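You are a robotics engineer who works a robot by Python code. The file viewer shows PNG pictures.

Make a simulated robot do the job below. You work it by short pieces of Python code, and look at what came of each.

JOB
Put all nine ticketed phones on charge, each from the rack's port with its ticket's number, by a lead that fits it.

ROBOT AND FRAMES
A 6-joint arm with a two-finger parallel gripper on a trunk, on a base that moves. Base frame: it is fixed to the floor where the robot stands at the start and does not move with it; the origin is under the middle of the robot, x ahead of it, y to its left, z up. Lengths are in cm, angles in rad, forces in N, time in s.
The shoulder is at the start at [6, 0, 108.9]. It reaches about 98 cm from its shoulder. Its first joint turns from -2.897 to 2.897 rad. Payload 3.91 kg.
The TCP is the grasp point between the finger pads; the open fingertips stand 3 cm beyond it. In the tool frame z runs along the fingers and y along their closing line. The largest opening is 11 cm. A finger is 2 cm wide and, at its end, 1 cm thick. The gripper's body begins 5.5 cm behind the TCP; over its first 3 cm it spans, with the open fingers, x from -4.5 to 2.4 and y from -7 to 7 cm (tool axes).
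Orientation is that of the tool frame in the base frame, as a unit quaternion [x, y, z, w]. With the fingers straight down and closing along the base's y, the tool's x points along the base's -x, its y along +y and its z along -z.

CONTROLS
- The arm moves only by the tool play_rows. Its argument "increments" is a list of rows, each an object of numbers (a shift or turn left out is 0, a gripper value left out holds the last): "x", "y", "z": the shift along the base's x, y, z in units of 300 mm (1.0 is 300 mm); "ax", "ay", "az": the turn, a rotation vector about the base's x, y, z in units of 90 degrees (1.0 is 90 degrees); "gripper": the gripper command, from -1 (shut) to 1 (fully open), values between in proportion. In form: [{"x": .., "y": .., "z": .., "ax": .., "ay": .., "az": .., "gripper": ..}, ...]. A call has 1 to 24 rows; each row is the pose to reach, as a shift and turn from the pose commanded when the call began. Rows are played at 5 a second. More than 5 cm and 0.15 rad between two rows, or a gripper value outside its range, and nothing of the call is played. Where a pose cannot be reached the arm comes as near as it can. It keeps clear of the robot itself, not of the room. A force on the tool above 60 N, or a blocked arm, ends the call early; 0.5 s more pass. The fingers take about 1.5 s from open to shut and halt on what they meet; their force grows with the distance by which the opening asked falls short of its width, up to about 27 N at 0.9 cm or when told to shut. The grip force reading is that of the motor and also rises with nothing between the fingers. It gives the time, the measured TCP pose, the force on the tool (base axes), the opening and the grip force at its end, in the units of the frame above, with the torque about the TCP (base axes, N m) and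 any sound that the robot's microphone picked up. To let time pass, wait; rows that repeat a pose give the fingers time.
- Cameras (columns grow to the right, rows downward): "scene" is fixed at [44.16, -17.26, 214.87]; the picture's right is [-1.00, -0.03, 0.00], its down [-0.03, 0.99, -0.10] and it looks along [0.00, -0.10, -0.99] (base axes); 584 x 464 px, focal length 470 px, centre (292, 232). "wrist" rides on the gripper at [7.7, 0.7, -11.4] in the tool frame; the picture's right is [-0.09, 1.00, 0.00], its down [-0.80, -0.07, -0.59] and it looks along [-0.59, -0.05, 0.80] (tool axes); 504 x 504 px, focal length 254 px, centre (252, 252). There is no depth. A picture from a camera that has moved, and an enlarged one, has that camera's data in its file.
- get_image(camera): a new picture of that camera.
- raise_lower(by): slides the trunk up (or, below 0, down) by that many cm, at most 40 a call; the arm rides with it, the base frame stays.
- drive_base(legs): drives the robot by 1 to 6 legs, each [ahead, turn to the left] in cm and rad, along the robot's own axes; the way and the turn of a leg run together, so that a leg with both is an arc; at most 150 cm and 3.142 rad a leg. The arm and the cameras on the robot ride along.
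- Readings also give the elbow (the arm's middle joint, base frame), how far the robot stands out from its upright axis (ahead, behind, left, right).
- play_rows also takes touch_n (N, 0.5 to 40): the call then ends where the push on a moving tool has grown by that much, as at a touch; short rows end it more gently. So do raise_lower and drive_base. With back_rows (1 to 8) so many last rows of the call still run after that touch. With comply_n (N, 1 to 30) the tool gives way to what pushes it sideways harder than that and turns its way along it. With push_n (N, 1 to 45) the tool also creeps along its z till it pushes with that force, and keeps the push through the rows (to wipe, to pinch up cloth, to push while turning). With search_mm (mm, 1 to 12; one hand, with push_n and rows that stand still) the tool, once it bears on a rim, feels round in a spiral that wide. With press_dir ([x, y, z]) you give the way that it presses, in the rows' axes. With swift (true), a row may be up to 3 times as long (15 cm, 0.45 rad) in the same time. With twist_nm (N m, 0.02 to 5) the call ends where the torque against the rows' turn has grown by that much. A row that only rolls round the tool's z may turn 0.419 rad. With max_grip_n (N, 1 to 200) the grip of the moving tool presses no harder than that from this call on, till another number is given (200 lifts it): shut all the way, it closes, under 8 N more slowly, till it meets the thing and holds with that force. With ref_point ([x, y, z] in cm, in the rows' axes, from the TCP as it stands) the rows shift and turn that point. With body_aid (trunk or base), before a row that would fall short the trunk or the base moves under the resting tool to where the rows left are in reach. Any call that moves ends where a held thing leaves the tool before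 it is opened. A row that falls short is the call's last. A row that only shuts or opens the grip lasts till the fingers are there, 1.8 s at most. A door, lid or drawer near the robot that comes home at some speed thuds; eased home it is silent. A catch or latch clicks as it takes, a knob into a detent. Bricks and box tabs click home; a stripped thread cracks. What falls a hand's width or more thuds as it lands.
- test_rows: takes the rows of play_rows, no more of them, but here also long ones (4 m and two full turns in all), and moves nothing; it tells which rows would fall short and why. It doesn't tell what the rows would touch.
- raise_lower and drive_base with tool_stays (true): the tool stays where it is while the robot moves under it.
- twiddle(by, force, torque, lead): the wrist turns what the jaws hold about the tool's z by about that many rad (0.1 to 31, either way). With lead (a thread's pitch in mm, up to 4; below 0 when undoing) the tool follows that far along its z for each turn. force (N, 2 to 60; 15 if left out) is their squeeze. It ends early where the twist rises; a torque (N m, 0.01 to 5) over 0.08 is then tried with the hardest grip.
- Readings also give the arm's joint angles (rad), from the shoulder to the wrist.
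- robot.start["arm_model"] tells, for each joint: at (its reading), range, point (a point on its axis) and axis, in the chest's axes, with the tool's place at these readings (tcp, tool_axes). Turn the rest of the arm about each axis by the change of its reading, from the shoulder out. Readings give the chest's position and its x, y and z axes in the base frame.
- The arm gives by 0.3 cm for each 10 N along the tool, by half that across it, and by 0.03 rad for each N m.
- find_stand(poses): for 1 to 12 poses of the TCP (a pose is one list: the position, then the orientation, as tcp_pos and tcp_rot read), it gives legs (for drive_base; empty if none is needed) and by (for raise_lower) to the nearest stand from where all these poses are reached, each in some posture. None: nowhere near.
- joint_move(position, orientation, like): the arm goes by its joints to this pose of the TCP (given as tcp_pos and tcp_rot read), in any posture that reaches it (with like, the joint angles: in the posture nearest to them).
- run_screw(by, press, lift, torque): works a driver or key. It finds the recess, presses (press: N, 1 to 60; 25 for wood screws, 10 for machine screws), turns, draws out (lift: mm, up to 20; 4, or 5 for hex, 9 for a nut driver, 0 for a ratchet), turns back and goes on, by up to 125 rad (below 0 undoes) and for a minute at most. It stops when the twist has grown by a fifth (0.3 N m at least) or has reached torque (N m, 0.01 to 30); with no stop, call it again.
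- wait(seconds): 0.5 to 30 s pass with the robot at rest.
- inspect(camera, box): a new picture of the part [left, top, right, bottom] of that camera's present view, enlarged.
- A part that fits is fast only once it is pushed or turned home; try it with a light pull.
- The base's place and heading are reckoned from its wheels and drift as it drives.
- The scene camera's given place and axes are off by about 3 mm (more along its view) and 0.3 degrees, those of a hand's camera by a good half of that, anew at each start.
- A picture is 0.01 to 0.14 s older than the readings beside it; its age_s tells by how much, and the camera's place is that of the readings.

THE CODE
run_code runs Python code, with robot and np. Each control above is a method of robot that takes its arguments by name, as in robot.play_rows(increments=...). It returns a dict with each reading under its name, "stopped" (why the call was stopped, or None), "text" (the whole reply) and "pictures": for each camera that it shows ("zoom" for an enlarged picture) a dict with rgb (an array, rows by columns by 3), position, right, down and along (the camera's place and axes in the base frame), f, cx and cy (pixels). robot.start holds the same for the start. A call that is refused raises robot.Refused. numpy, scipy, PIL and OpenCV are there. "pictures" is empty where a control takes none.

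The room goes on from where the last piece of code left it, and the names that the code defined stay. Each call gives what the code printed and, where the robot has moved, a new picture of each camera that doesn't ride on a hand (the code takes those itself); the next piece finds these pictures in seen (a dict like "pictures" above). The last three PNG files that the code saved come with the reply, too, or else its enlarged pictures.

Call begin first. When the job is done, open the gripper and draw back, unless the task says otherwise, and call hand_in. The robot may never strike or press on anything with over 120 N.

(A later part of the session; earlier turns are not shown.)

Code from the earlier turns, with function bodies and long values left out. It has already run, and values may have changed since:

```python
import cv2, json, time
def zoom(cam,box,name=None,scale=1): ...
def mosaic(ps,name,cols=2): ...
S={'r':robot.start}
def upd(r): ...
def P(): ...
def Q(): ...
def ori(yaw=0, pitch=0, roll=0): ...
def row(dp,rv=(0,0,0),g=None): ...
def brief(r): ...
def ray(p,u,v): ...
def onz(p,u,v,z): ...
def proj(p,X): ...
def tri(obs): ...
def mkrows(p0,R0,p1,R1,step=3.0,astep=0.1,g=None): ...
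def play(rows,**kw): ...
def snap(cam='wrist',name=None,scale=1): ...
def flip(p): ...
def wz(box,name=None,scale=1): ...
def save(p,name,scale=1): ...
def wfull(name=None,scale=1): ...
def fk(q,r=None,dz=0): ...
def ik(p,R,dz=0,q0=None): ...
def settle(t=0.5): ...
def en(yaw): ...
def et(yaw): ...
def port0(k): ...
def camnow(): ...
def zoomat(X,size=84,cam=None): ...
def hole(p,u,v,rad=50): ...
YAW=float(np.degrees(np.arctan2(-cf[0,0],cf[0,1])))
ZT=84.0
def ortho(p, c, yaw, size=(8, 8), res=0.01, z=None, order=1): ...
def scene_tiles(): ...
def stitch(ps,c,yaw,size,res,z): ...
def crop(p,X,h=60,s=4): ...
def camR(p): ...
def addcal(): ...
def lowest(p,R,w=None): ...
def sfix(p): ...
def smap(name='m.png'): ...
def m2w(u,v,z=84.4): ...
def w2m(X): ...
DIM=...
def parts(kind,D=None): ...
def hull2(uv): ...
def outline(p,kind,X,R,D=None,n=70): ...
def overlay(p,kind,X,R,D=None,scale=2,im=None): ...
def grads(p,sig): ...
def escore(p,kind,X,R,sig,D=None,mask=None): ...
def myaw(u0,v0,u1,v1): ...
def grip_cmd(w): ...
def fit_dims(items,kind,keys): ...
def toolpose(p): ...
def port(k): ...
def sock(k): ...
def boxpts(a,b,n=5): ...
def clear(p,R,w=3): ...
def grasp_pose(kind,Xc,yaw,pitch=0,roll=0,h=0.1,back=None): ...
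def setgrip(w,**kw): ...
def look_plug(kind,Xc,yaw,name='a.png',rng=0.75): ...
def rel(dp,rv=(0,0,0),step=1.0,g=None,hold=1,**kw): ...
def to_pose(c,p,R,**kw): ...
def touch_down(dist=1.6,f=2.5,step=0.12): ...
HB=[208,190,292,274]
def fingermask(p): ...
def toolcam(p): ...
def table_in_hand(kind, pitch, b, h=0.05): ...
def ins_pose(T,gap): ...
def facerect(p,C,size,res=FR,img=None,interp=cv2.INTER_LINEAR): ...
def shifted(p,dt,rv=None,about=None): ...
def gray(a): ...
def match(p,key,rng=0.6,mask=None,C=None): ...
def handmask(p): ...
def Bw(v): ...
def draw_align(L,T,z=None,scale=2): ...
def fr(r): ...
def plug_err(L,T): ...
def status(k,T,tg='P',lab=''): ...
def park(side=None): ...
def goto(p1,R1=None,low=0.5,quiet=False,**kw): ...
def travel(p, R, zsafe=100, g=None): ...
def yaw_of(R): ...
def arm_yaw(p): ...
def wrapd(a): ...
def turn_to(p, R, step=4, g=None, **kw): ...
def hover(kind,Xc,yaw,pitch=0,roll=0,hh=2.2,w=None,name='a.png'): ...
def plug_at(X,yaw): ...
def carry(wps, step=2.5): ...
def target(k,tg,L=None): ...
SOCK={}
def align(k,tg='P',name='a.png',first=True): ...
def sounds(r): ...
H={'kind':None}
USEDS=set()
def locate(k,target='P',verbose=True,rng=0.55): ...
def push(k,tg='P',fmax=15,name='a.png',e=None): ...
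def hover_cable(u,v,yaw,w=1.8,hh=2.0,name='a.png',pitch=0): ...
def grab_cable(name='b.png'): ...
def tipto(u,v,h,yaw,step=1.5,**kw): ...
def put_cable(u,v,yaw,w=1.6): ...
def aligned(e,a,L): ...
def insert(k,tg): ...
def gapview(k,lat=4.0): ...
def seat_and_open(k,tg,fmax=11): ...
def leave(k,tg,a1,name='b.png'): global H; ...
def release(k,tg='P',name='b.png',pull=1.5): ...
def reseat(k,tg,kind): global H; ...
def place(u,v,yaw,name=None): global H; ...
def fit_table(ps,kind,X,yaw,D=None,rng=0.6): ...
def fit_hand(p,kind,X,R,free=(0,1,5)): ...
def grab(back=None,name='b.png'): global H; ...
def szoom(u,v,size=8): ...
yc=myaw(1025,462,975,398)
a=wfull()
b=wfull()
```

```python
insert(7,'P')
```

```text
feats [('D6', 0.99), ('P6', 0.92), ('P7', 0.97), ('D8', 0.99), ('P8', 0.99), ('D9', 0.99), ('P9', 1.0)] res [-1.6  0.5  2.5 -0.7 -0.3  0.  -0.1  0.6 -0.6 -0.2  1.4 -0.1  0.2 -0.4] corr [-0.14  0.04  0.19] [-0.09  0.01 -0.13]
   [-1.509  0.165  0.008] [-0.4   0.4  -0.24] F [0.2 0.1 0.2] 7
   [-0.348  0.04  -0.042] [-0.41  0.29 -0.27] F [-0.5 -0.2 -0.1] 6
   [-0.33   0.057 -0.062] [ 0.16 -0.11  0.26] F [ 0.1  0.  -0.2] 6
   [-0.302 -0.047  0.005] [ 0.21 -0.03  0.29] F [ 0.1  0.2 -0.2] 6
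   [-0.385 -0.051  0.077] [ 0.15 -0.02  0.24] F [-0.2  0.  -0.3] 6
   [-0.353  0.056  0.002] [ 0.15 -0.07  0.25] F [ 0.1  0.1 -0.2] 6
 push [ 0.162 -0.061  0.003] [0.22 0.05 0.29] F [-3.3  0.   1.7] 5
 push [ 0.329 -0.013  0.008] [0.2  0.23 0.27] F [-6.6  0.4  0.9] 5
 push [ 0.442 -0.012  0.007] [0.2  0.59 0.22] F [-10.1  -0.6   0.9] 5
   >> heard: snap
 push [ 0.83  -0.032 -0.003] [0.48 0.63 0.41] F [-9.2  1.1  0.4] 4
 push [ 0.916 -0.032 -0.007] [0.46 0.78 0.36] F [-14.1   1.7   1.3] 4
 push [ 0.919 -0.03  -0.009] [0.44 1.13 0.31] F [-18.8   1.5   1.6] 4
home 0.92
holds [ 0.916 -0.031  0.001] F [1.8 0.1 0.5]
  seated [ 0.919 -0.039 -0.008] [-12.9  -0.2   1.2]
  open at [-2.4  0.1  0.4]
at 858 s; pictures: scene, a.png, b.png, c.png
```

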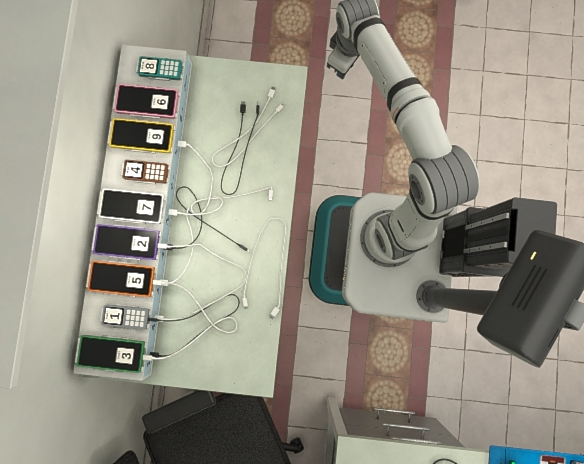

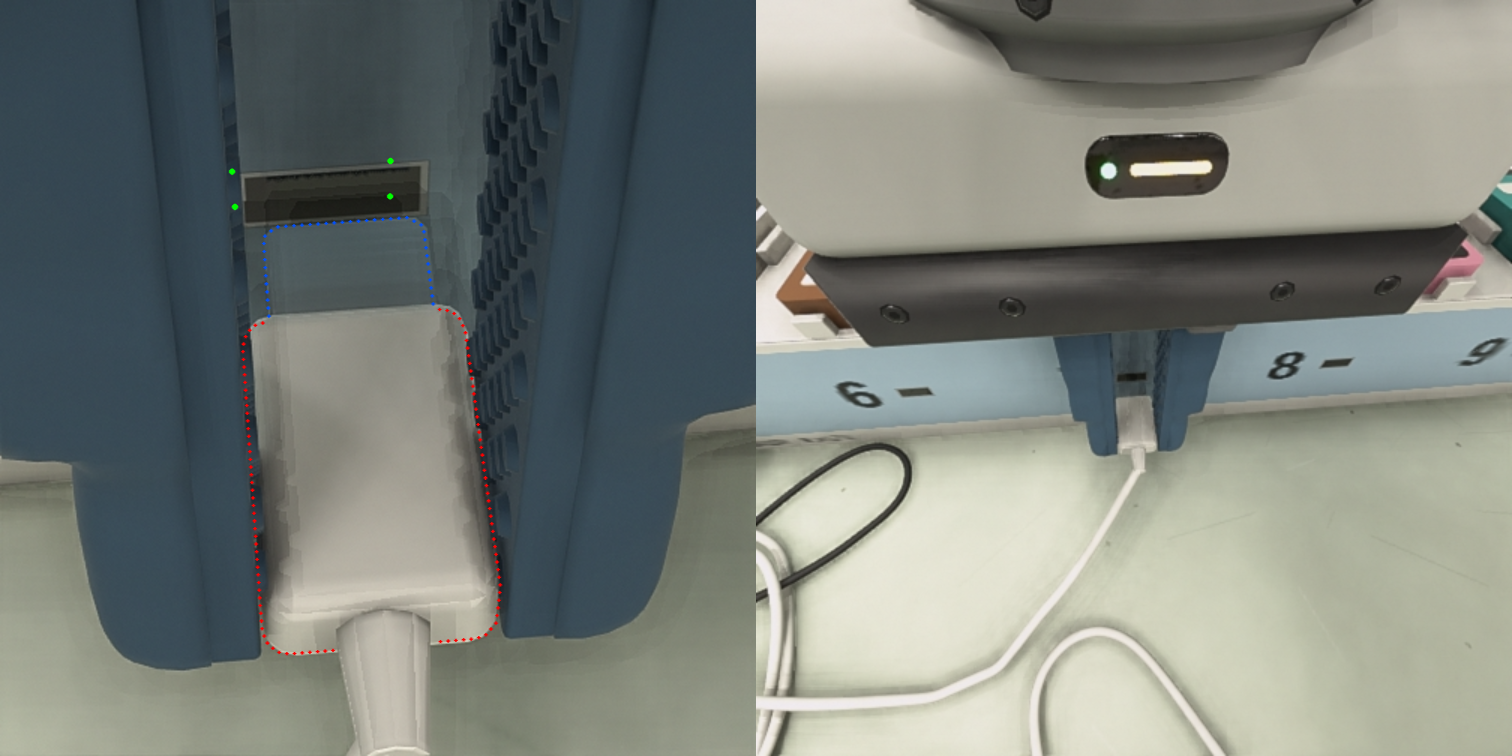

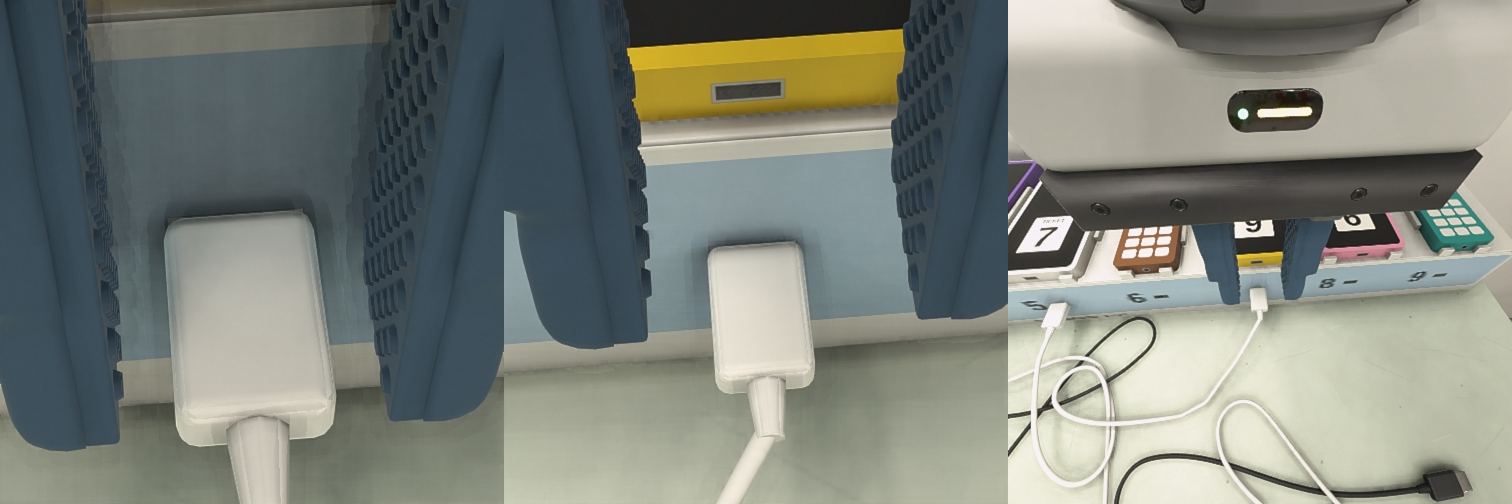

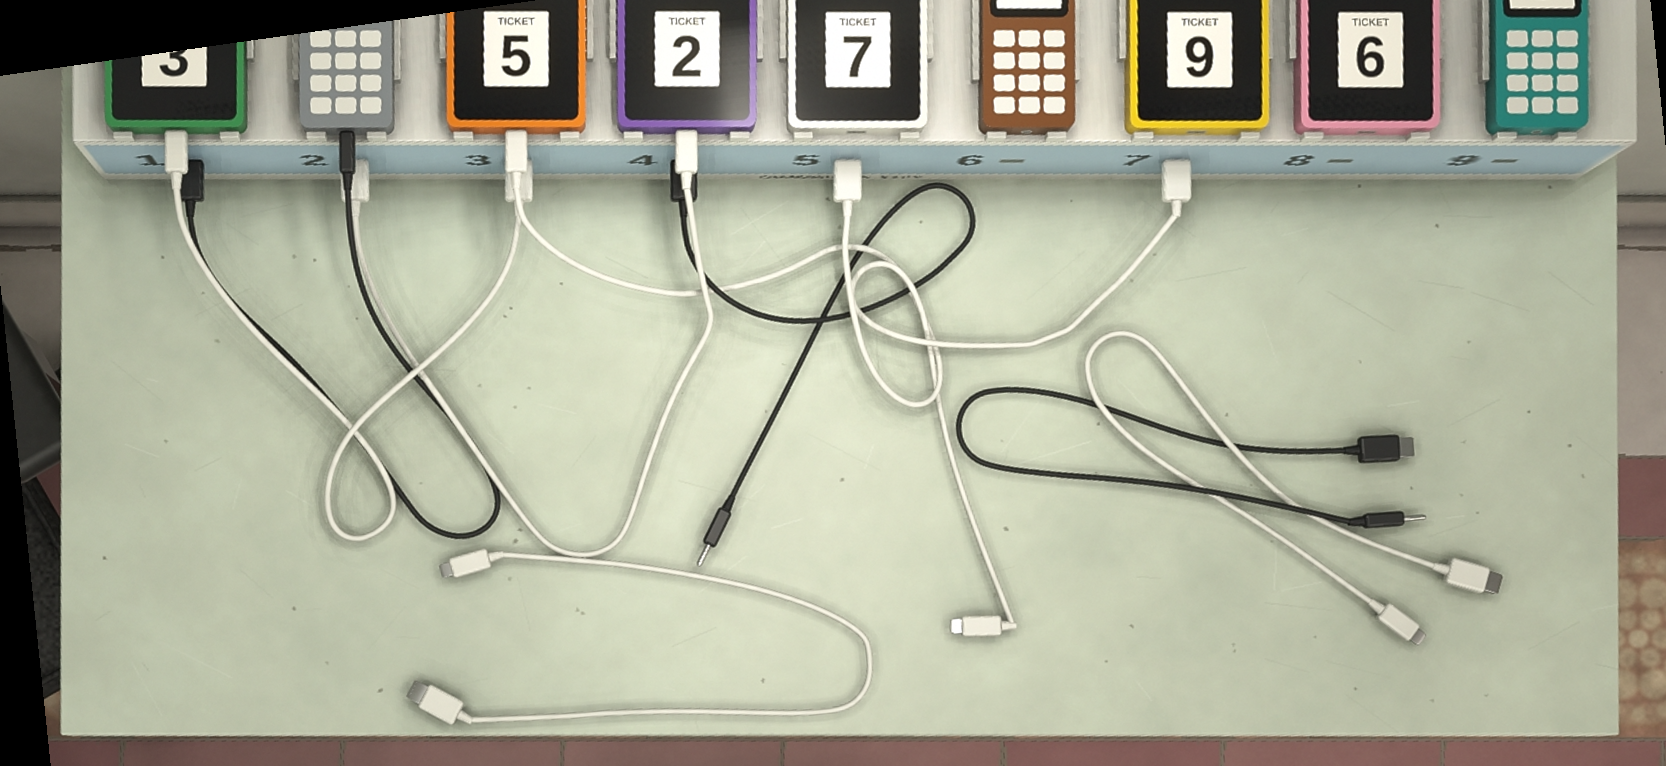

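```python
def align(k,tg='P',name='a.png',first=True):
    T=target(k,tg)
    if first:
        p,R=ins_pose(T,3.0);goto(p,R,step=2,quiet=True)
        p,R=ins_pose(T,1.3);goto(p,R,step=1,hold=1,quiet=True)
    for it in range(8):
        r=settle();L=locate(k,tg,verbose=(it==0));e,a=plug_err(L,T);print('  ',e.round(3),a.round(2),'F',fr(r),L['n'])
        if L['n']<2: print('too few features');break
        if (abs(e[1])<0.04+0.004*it and abs(e[2])<0.035+0.004*it and e[0]>-0.55 and np.abs(a).max()<0.7) or it==7:break
        rv=Bw(-np.radians(a)) if np.abs(a).max()>0.55 else np.zeros(3)
        tip=Q().apply(H['X']+H['R'].apply([DIM[H['kind']]['Ls'],0,0]));g=1 if it==0 else 0.7
        rel(Bw([max(-0.4-e[0],0) if e[0]<-0.3 else -0.35-e[0],-g*e[1],-g*e[2]])-np.cross(rv,tip),rv,step=0.3,hold=2)
    im=draw_align(L,T,wz(HB),scale=1.5)
    mosaic([im,cv2.resize(flip(L['raw'])['rgb'],None,fx=1.5,fy=1.5)],name)
    S['L']=L;return L,e,a
def footprint(back,w,lat=0,name='a.png'):
    h=S['hov'];z=zoomat(h['Xc'],96,h['c']);im=cv2.resize(z['rgb'],None,fx=1.5,fy=1.5);yaw=h['yaw']
    X=np.array([h['Xc'][0],h['Xc'][1],ZT+0.2])+en(yaw)*(1.2-back)+et(yaw)*lat
    for s in(-1,1):
        q=np.array([X+en(yaw)*a+et(yaw)*s*b for a,b in((-1,w/2),(1,w/2),(1,w/2+1),(-1,w/2+1))])
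        cv2.polylines(im,[np.round(proj(z,q)*1.5).astype(np.int32)],True,(255,0,0),1)
    mosaic([im,h['im']],name)
hover('C',m2w(982,626),myaw(1002,626,951,626),w=2.0,hh=4)
footprint(1.3,2.0)
```

```text
clear (18.7, 24.49) j7 105
fit [ 51.93 -40.67  84.31] 86.4 score 3.93 shift [0.13 0.16]
at 864 s; pictures: scene, a.png
```

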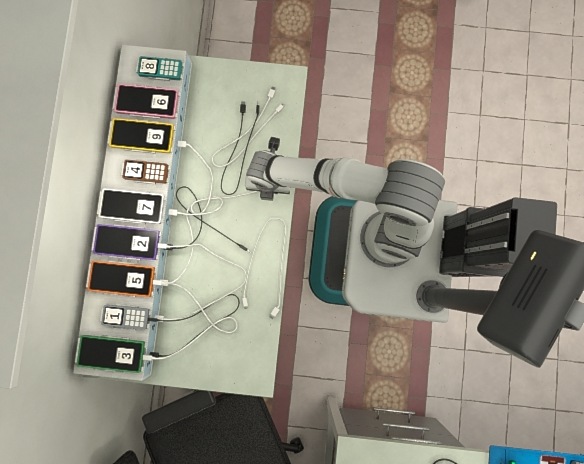

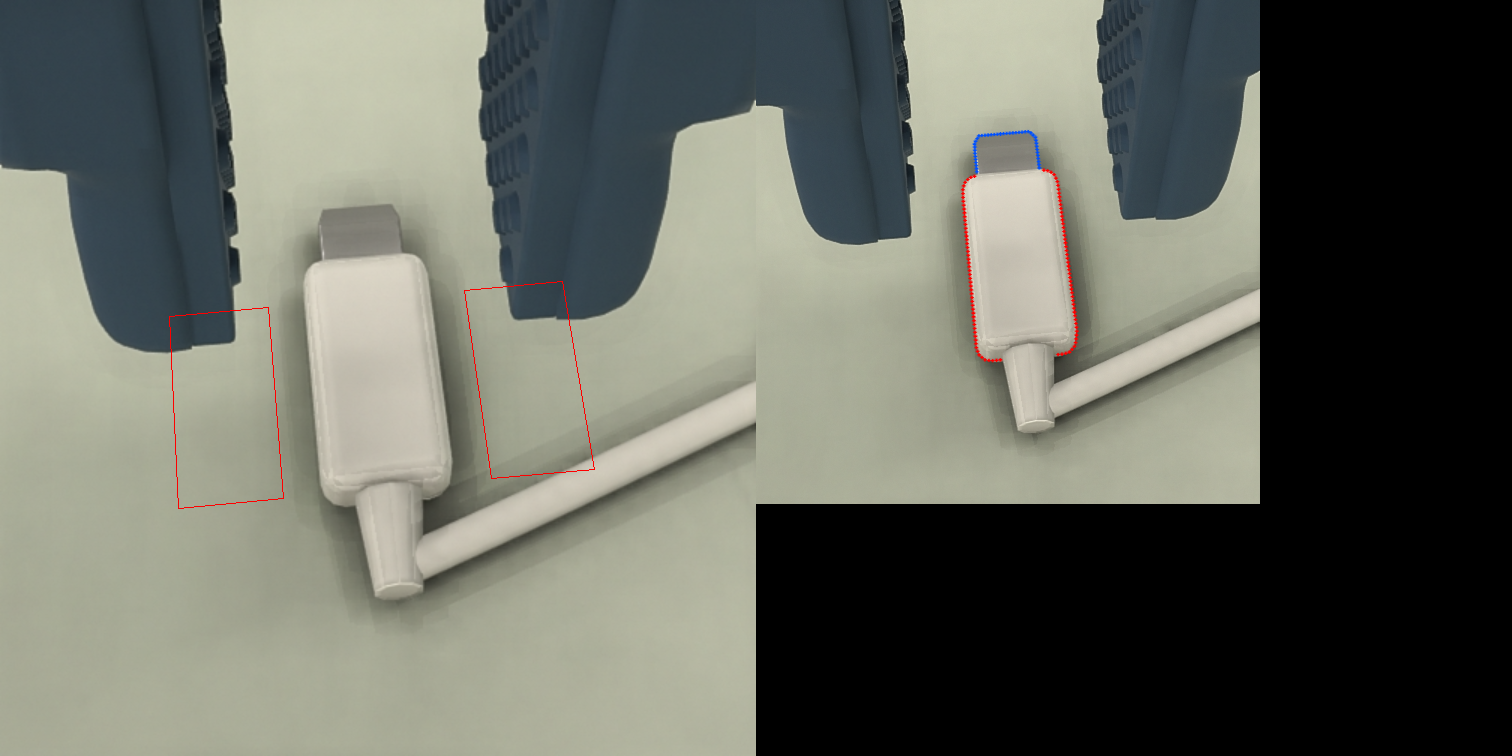

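```python
S['hov']['Xc']=S['hov']['Xc']+et(S['hov']['yaw'])*0.12
if grab(back=1.3):
    carry([(950,580,9,70),(880,440,13,20),(847,270,11.5,YAW)],step=1.8)
    save(overlay(toolcam(wz(HB)),H['kind'],H['X'],H['R'],scale=1),'a.png');smap('c.png')
```

```text
touch t=867.9 p=[51.75, -40.47, 87.06] F=[-0.5, 0.0, 1.2] T=[0.02, -0.03, -0.01] w=1.99 gf=0.1 stop=stopped in row 9: the force on the tool changed by as much as was asked; the commanded pose now lies on the row's line, as far along as the tool got
grip t=869.6 p=[51.79, -40.53, 87.16] F=[-0.8, 0.6, 0.3] T=[-0.01, 0.03, 0.0] w=1.15 gf=27.2 stop=None
in hand [-1.067 -0.052  2.74 ] [-0.313 -0.007] 3.37
  at (950, 580, 9, 70) F [0.2, -0.5, -0.9] w 1.15 
  at (880, 440, 13, 20) F [-0.2, -0.2, 1.0] w 1.15 
  at (847, 270, 11.5, -4.2435997738601605) F [-0.2, -0.1, 0.0] w 1.15
at 875 s; pictures: scene, b.png, a.png, c.png
```

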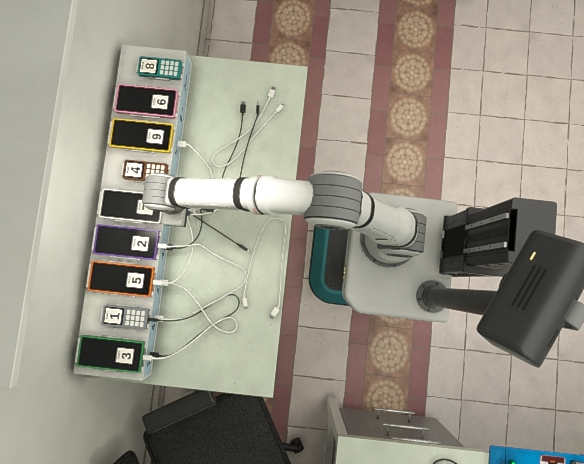

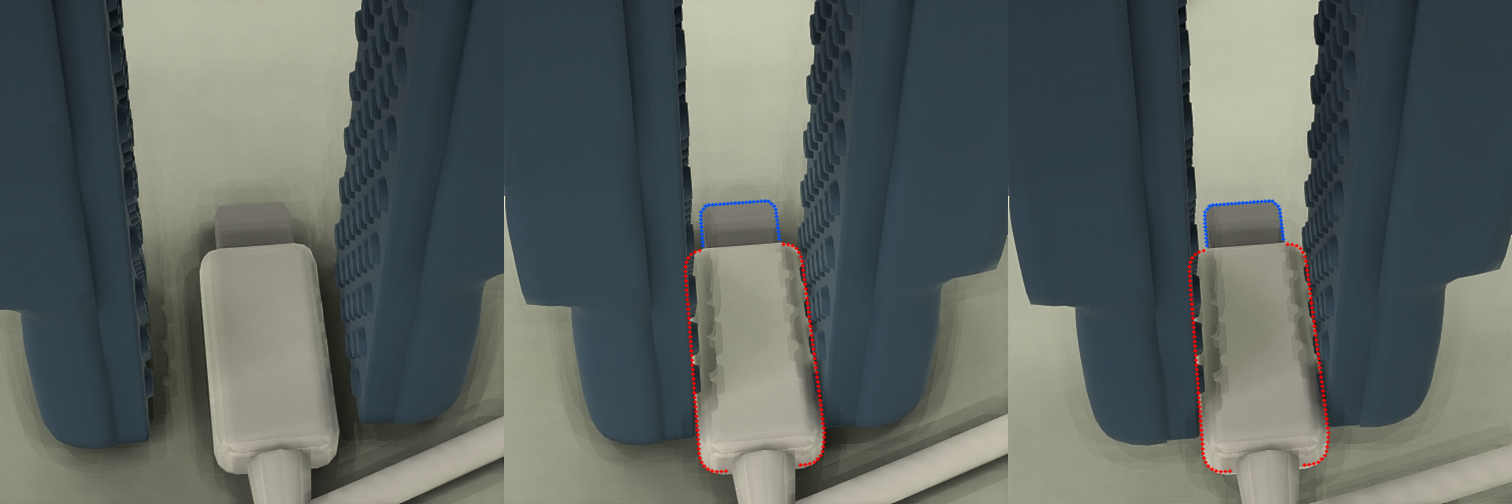

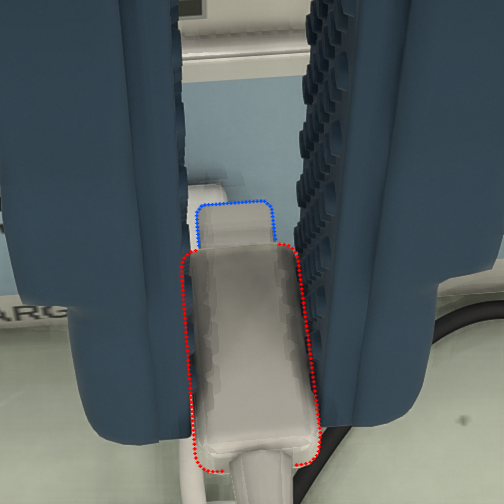

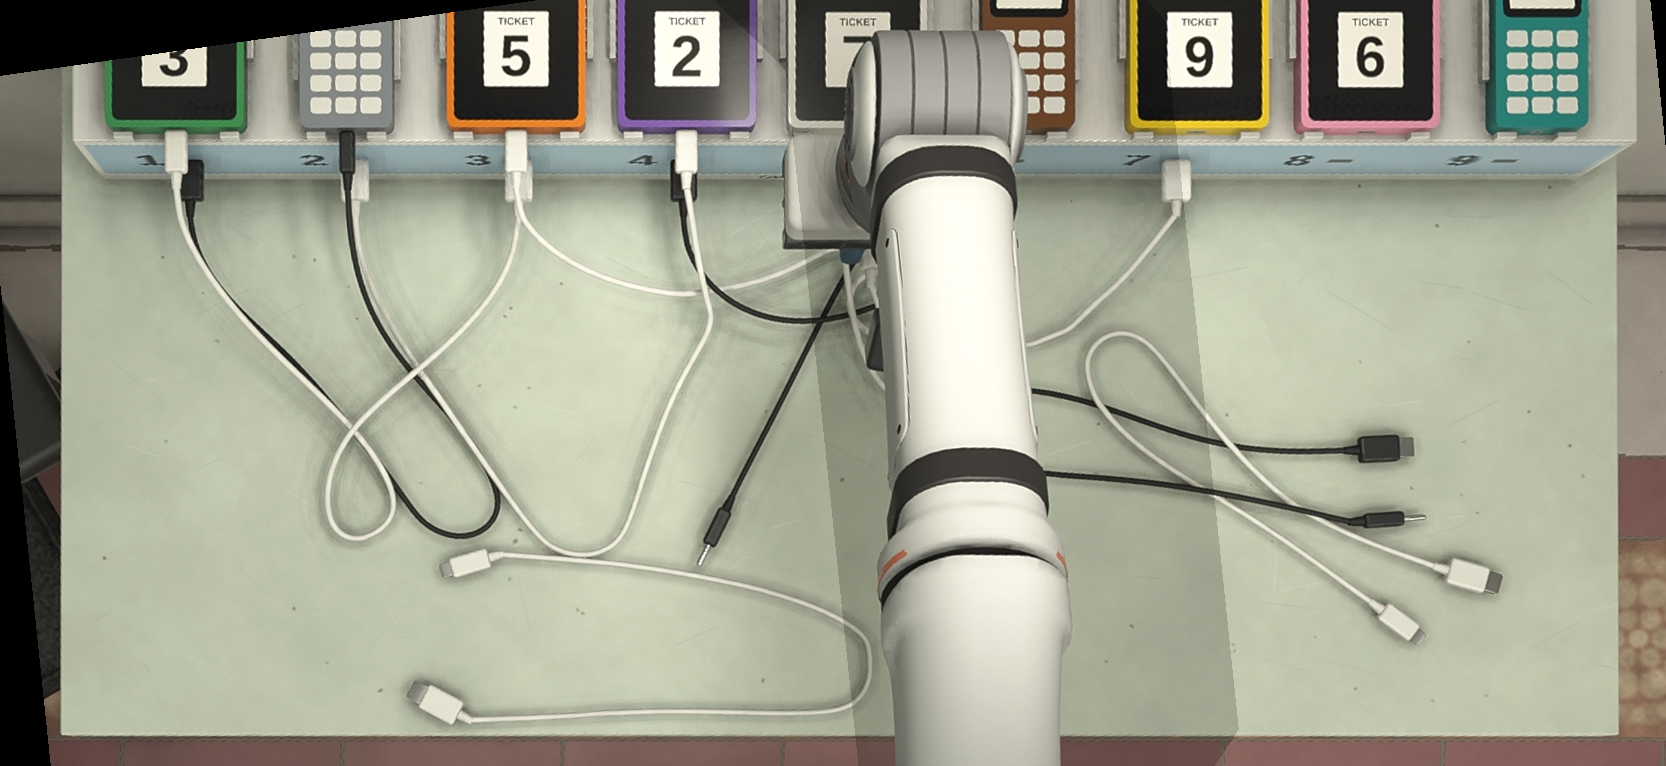

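```python
L,e,a=align(5,'S')
if aligned(e,a,L):
    USEDS.add(5)
    ok=push(5,'S',fmax=10,name='p.png',e=e)
```

```text
feats [('S5', 0.94), ('D6', 0.98), ('P6', 0.91), ('S6', 0.96), ('D7', 0.98)] res [ 0.3  0.3 -0.9  0.7 -0.4 -0.8  0.9 -0.1  0.9  0.1] corr [-0.18  0.01  0.09] [-0.02 -0.   -0.03]
   [-1.351 -0.072  0.241] [ 0.14  0.27 -0.14] F [ 0.2 -0.3 -0.1] 5
   [-0.223  0.077 -0.047] [ 0.15  0.22 -0.17] F [ 0.  -0.2  0.1] 5
   [-0.391 -0.051  0.002] [ 0.2   0.26 -0.1 ] F [ 0.2 -0.  -0.3] 6
   [-0.37   0.072 -0.048] [ 0.17  0.24 -0.11] F [ 0. -0.  0.] 6
   [-0.371  0.072 -0.045] [ 0.18  0.24 -0.11] F [-0.2 -0.2  0.1] 6
   [-0.325 -0.065 -0.097] [ 0.38  0.34 -0.01] F [-0.2  0.2 -0.3] 5
   [-0.336  0.079 -0.003] [ 0.17  0.23 -0.12] F [ 0.4 -0.3 -0.3] 6
   [-0.254  0.017 -0.03 ] [ 0.21  0.29 -0.14] F [-0.2  0.2 -0.4] 4
 push [0.119 0.006 0.056] [ 0.15  0.41 -0.13] F [-3.1 -0.1 -1.2] 5
 push [0.215 0.016 0.006] [ 0.12  0.65 -0.13] F [-6.4  0.2 -0.9] 5
 push [ 0.352 -0.026  0.016] [ 0.21  0.73 -0.07] F [-9.1  1.2 -1.1] 5
 push [ 0.411 -0.019  0.089] [ 0.16  0.94 -0.13] F [-10.4  -0.5  -1.3] 5
STOPPED SHORT 0.41
at 893 s; pictures: scene, a.png, p.png
```

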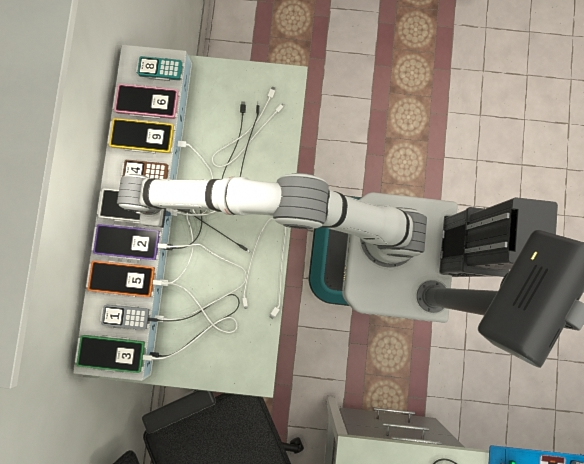

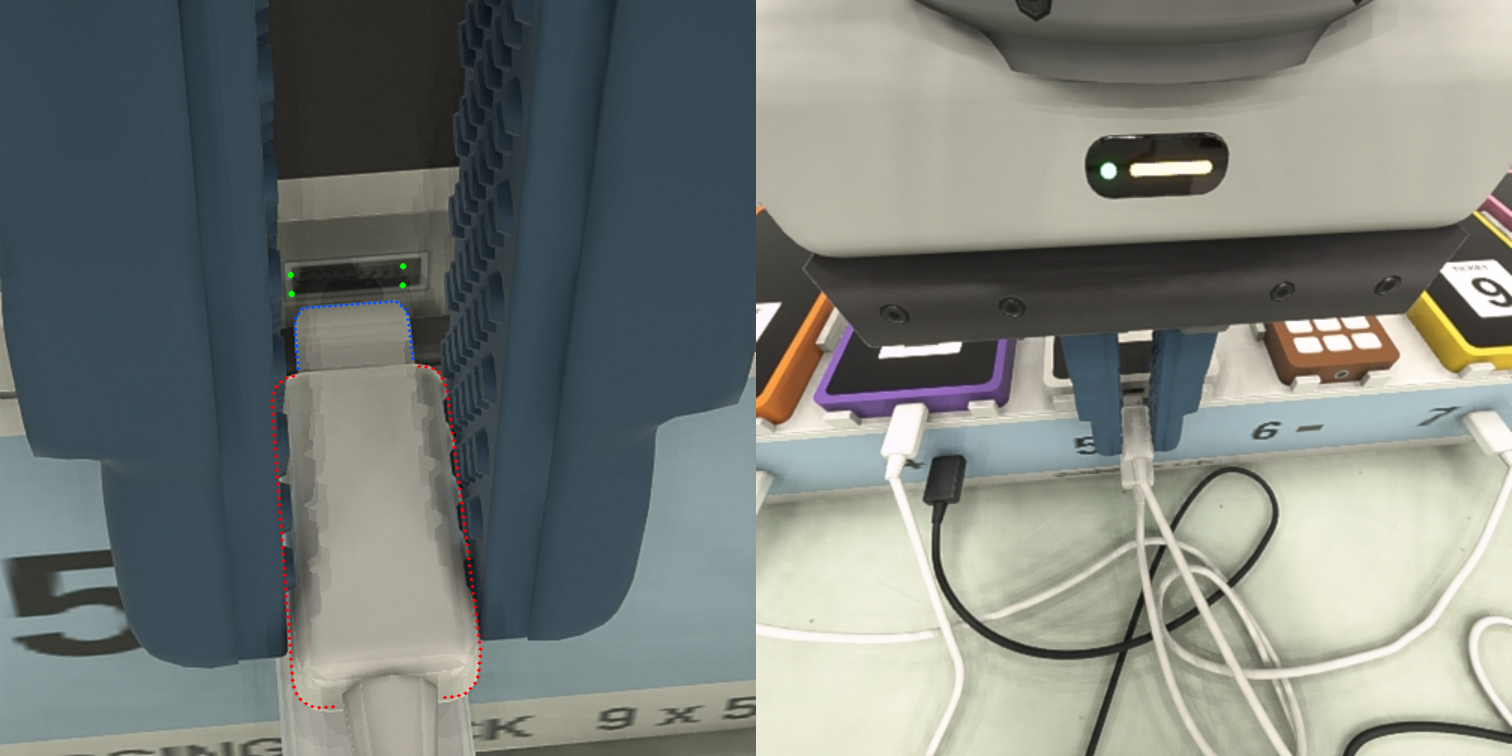

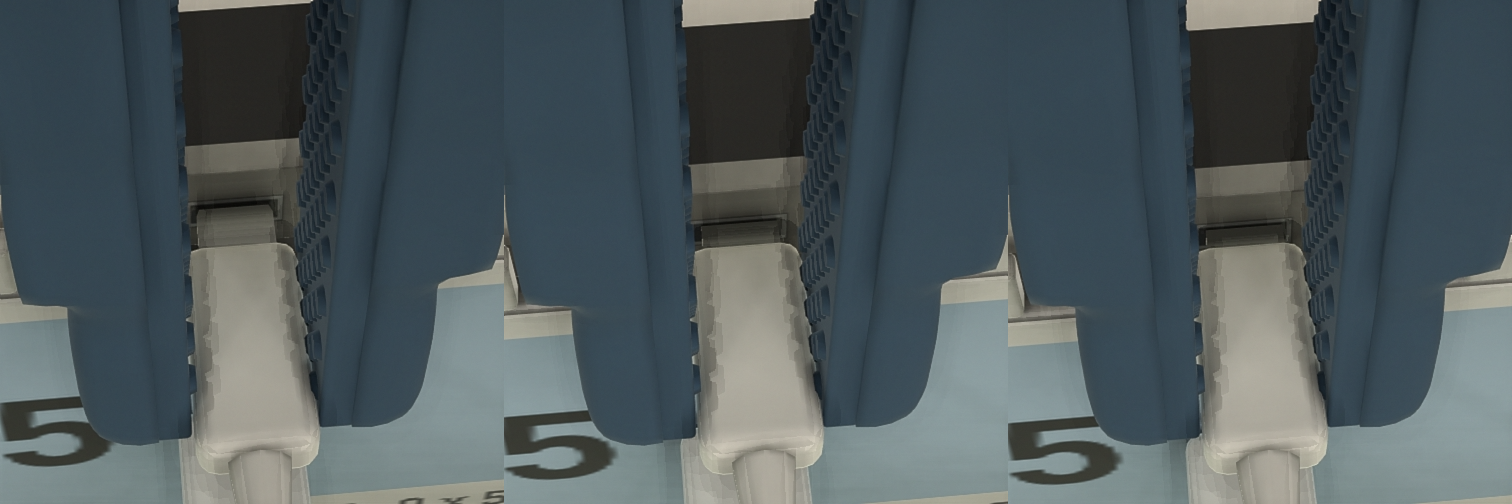

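```python
e,f=S['ef']
r=rel(Bw([0.15,0,0]),step=0.05);sounds(r)
L,e,a,f=status(5,SOCK[5],'S')
for i in range(4):
    if f[0]<-13: break
    r=rel(Bw([0.14,0,0]),step=0.05);sounds(r);L,e,a,f=status(5,SOCK[5],'S')
save(wz(HB),'a.png')
```

```text
>> heard: snap
 [ 0.667 -0.011  0.05 ] [ 0.08  0.67 -0.15] F [-8.  -0.3 -1.6] [0.02, 0.21, -0.01] 5
 [ 0.697 -0.01   0.085] [ 0.11  0.87 -0.09] F [-10.9  -1.1  -1.2] [0.02, 0.27, 0.02] 5
 [ 0.703 -0.     0.104] [ 0.06  1.06 -0.11] F [-14.3  -1.1  -1. ] [0.02, 0.35, 0.01] 5
at 897 s; pictures: scene, a.png
```

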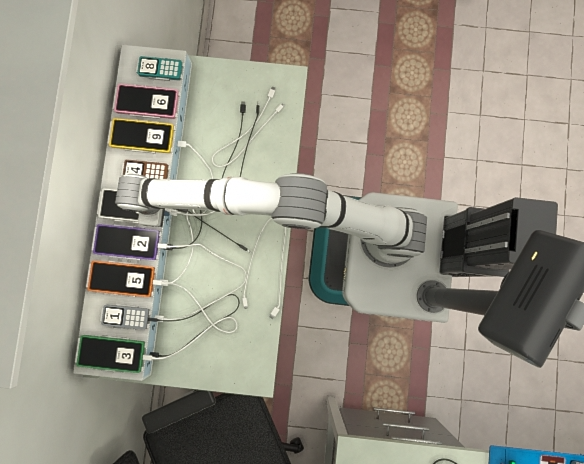

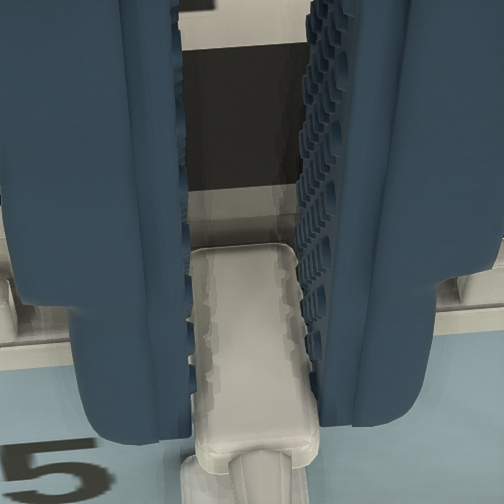

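```python
for i in range(6):
    r=rel(Bw([-min(0.2,(-f[0]-1.5)/50),0,-0.03 if f[2]<-0.8 else 0]),step=0.08);r=settle();f=fr(r)
    if f[0]>-3.5:break
print(f);setgrip(1.9);r=rel(Bw([-0.42,0,-0.1]),step=0.15,hold=2);print(brief(r))
setgrip(0);r=settle();print(brief(r))
z=wz(HB);X1,R1,x,s=fit_hand(z,'C',H['X']+[-0.35,0,0],H['R'],free=(0,1));H['X']=X1;print(X1,s)
save(overlay(toolcam(z),'C',X1,R1,scale=1),'a.png')
L,e,a,f=status(5,SOCK[5],'S')
for i in range(6):
    r=rel(Bw([0.2 if f[0]>-8 else 0.1,0,0]),step=0.06);sounds(r);L,e,a,f=status(5,SOCK[5],'S')
    if f[0]<-12: break
S['ef']=(e,f)
if release(5,'S'): park();smap('c.png')
```

```text
[-1.6  0.1 -1.4]
t=904.4 p=[78.44, -34.31, 95.12] F=[-0.5, 0.0, -0.2] T=[0.02, -0.02, -0.01] w=1.93 gf=0.1 stop=None
t=905.6 p=[78.45, -34.31, 95.1] F=[-0.5, -0.1, 0.5] T=[0.04, 0.0, -0.01] w=1.14 gf=26.5 stop=None
[-1.8489076  -0.04044055  2.74      ] 2.9183454796786776
 [ 1.021 -0.029 -0.135] [ 0.18  0.38 -0.08] F [-0.5 -0.1  0.1] [0.02, -0.01, -0.01] 5
 [ 1.027 -0.013 -0.139] [ 0.12  0.46 -0.09] F [-2.7 -0.1  0. ] [0.02, 0.07, -0.01] 5
 [ 1.048  0.013 -0.151] [ 0.01  0.91 -0.13] F [-11.4  -0.6   0.2] [0.01, 0.27, 0.04] 5
 [ 1.052 -0.002 -0.143] [ 0.2   1.2  -0.02] F [-13.6   0.6  -0.2] [0.06, 0.37, 0.0] 5
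holds [ 0.964  0.001 -0.133] F [2.3 0.1 0.9]
  seated [ 1.048 -0.004 -0.137] [-11.3  -0.5  -0. ]
  open at [-3.  -0.4 -0.3]
at 932 s; pictures: scene, a.png, b.png, c.png
```

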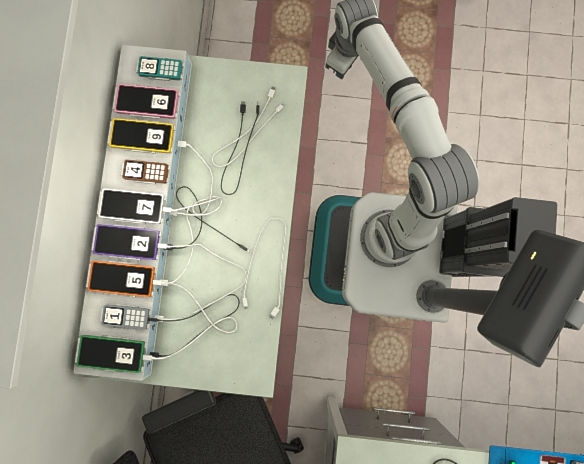

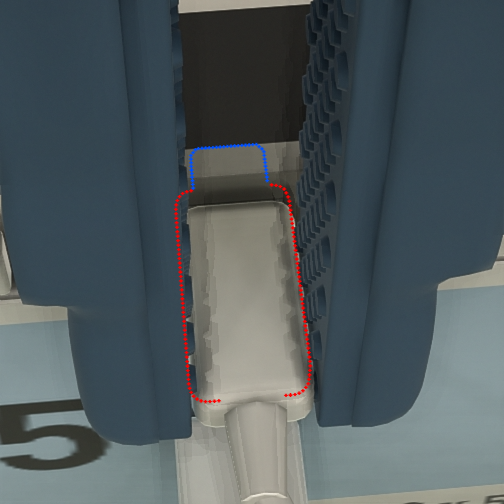

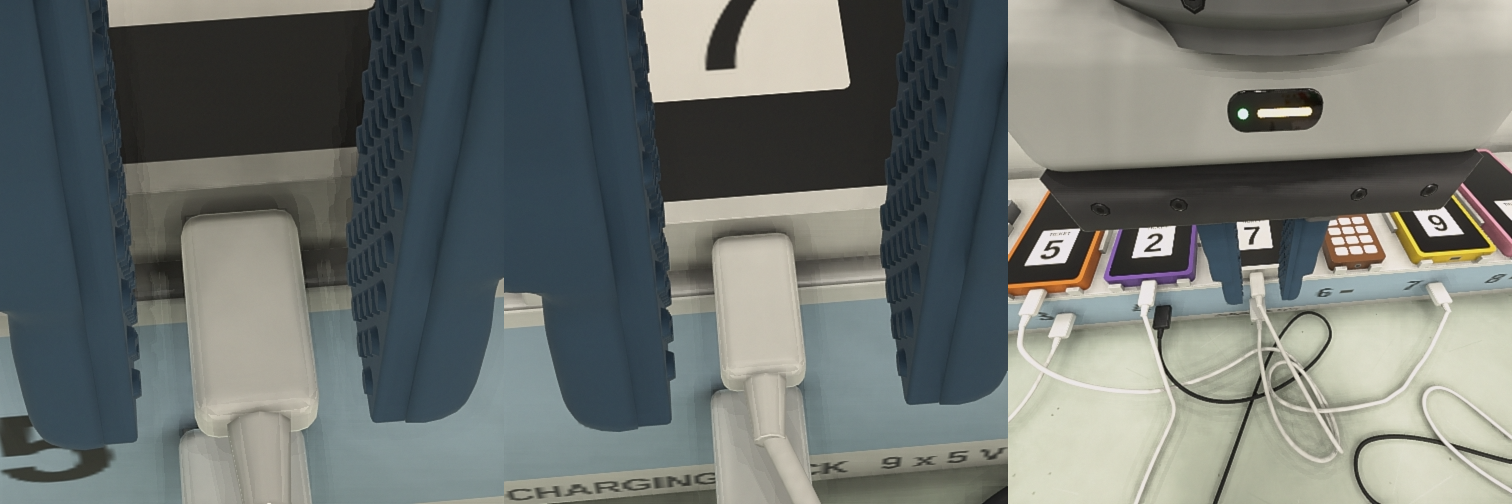

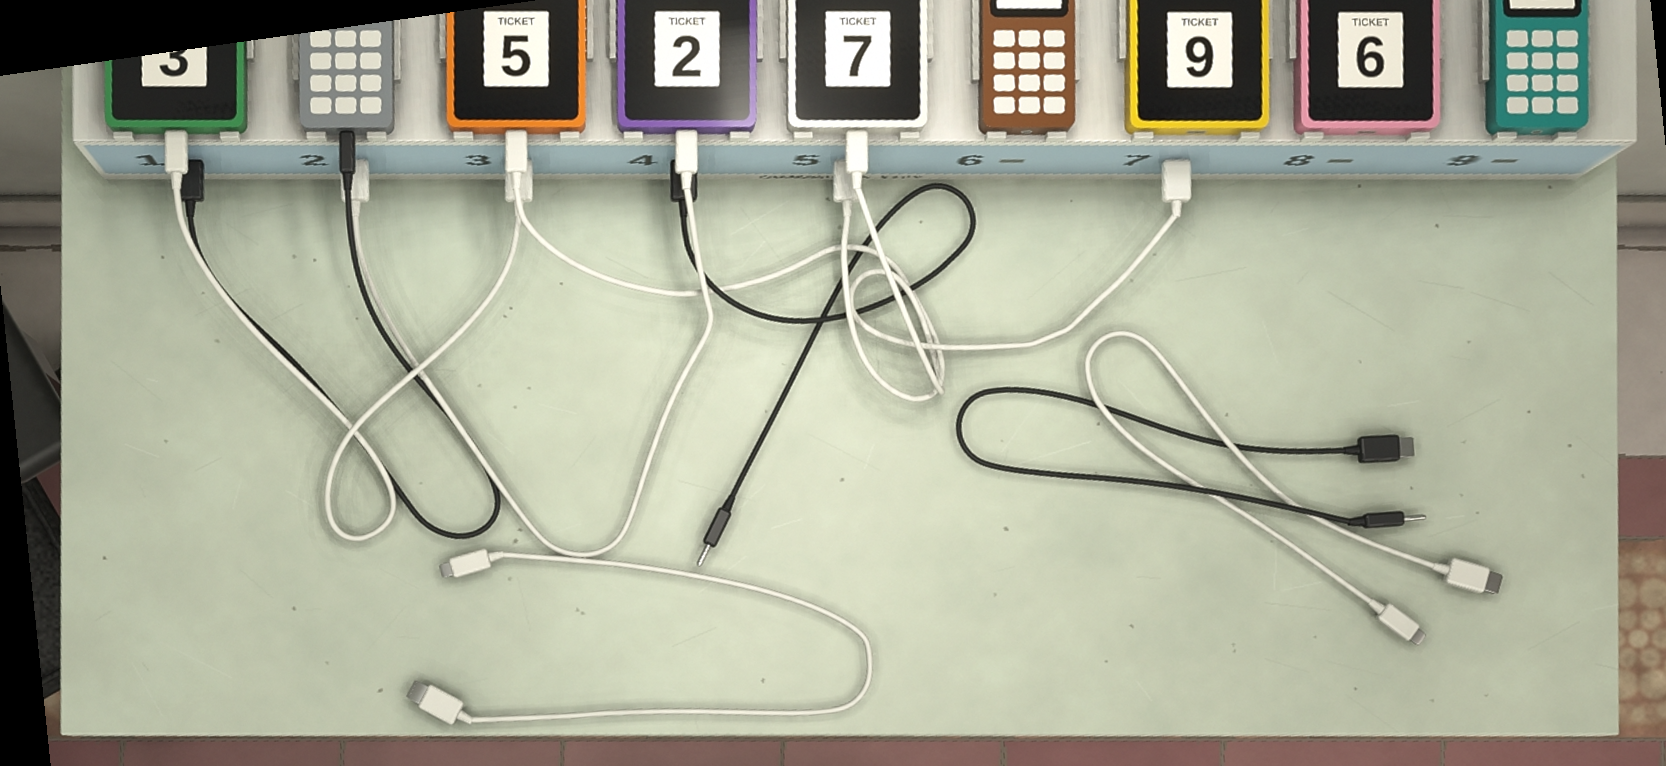

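```python
hover('P',m2w(1385,520),myaw(1365,521,1425,517),w=1.5,hh=3)
footprint(0.9,1.5,0.12)
```

```text
clear (12.17, 18.09) j7 -47
fit [ 56.39 -65.31  84.4 ] -90.2 score 3.47 shift [0.03 0.11]
at 936 s; pictures: scene, a.png
```

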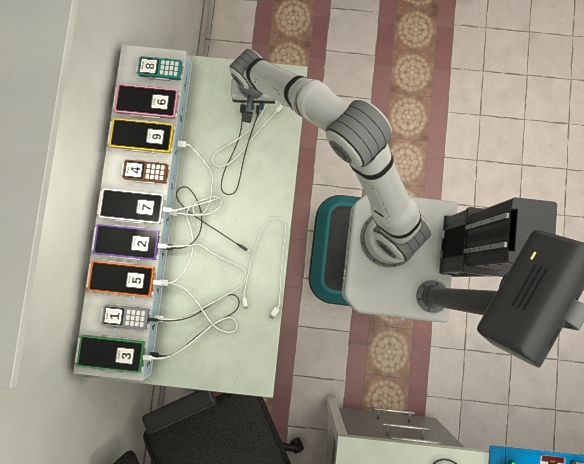

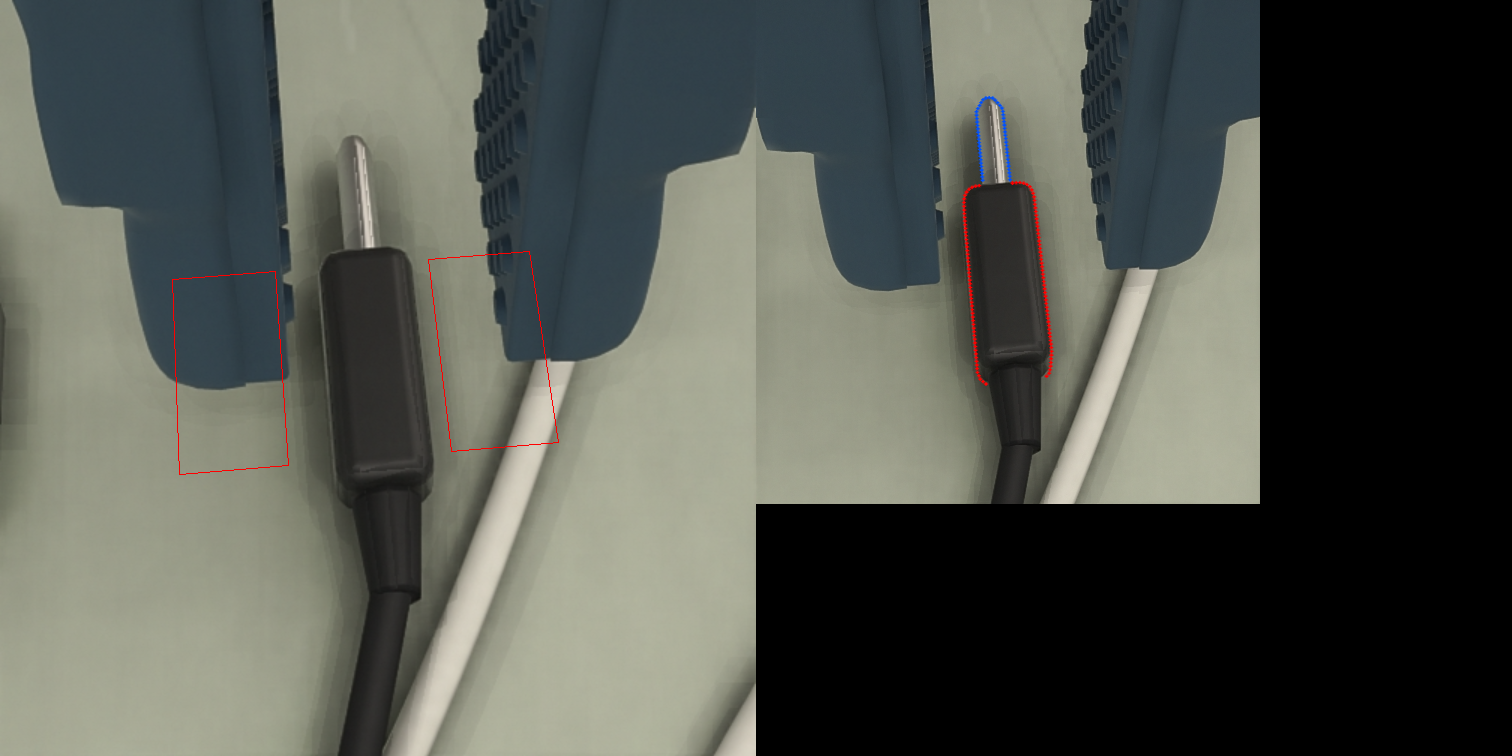

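```python
S['hov']['Xc']=S['hov']['Xc']+et(S['hov']['yaw'])*0.08
if grab(back=0.25):
    carry([(1400,525,4,-92),(1300,680,4,-125)],step=1.5)
    place(1262,668,-128)
    park();smap('c.png')
```

```text
touch t=938.6 p=[56.61, -66.26, 87.3] F=[-1.0, 0.6, 0.9] T=[0.02, 0.04, -0.01] w=1.57 gf=0.4 stop=stopped in row 5: the force on the tool changed by as much as was asked; the commanded pose now lies on the row's line, as far along as the tool got
odd touch height 0.29999999999999716
at 939 s; pictures: scene, b.png
```

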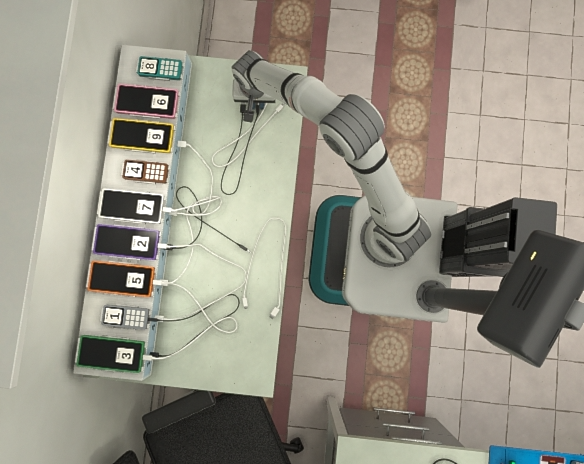

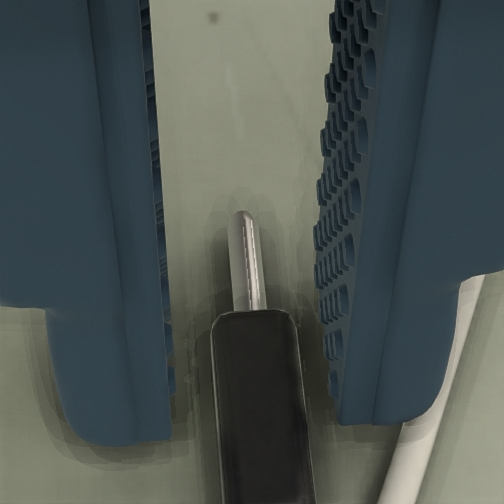

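```python
rel([0,0,0.06]);setgrip(0);r=settle();print(brief(r))
X0,R0=table_in_hand('P',0,0.3,h=0.36);H={'kind':'P','X':X0+[0,-0.05,0],'R':R0,'pitch':0}
a=wz([208,160,292,244]);r=rel([0,0,2.0]);b=wz([208,160,292,244]);print(brief(r))
mosaic([a,b],'b.png')
```

```text
t=940.4 p=[56.61, -66.26, 87.3] F=[-0.3, -0.2, 0.5] T=[0.02, 0.06, 0.0] w=0.82 gf=26.5 stop=None
t=941.2 p=[56.59, -66.19, 89.15] F=[0.3, 0.1, 0.0] T=[-0.01, -0.02, 0.02] w=0.82 gf=27.3 stop=None
at 941 s; pictures: scene, b.png
```

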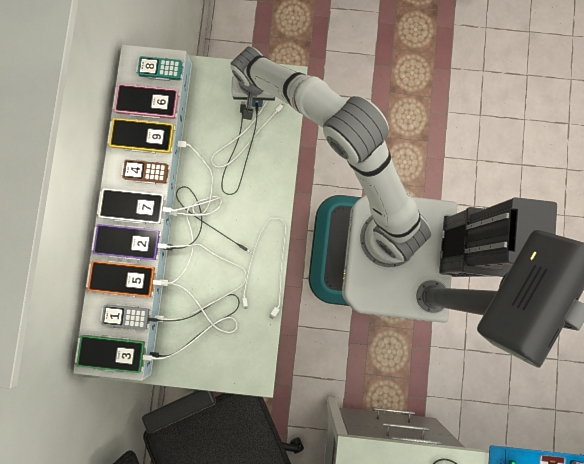

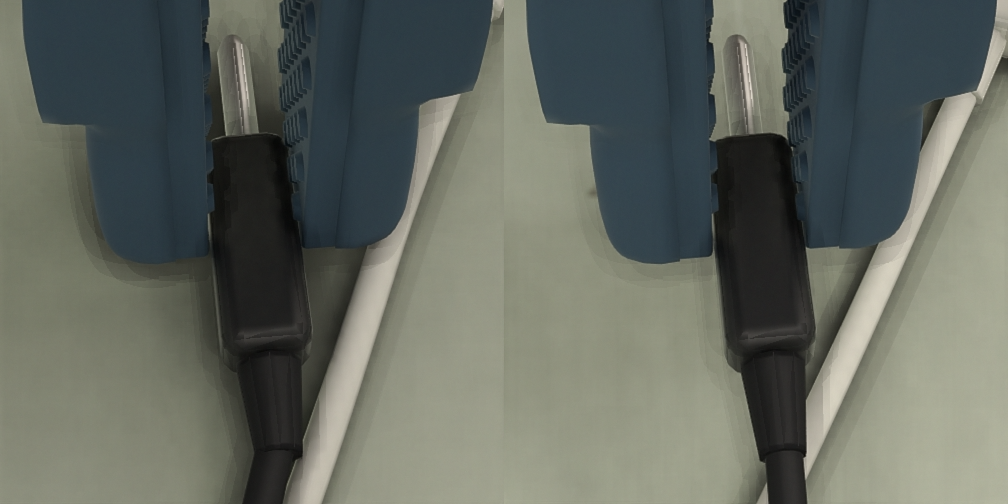

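```python
carry([(1395,530,7,-95),(1300,670,6,-125)],step=1.5)
place(1262,660,-128)
park();smap('c.png');
```

```text
at (1395, 530, 7, -95) F [0.1, 0.0, -0.9] w 0.82 
  at (1300, 670, 6, -125) F [0.0, 0.4, 0.5] w 0.82 
touch t=948.6 p=[47.93, -58.22, 87.35] F=[-0.4, -0.1, 0.8] T=[0.02, 0.02, 0.02] w=0.82 gf=27.3 stop=stopped in row 13: the force on the tool changed by as much as was asked; the commanded pose now lies on the row's line, as far along as the tool got
at 956 s; pictures: scene, c.png
```

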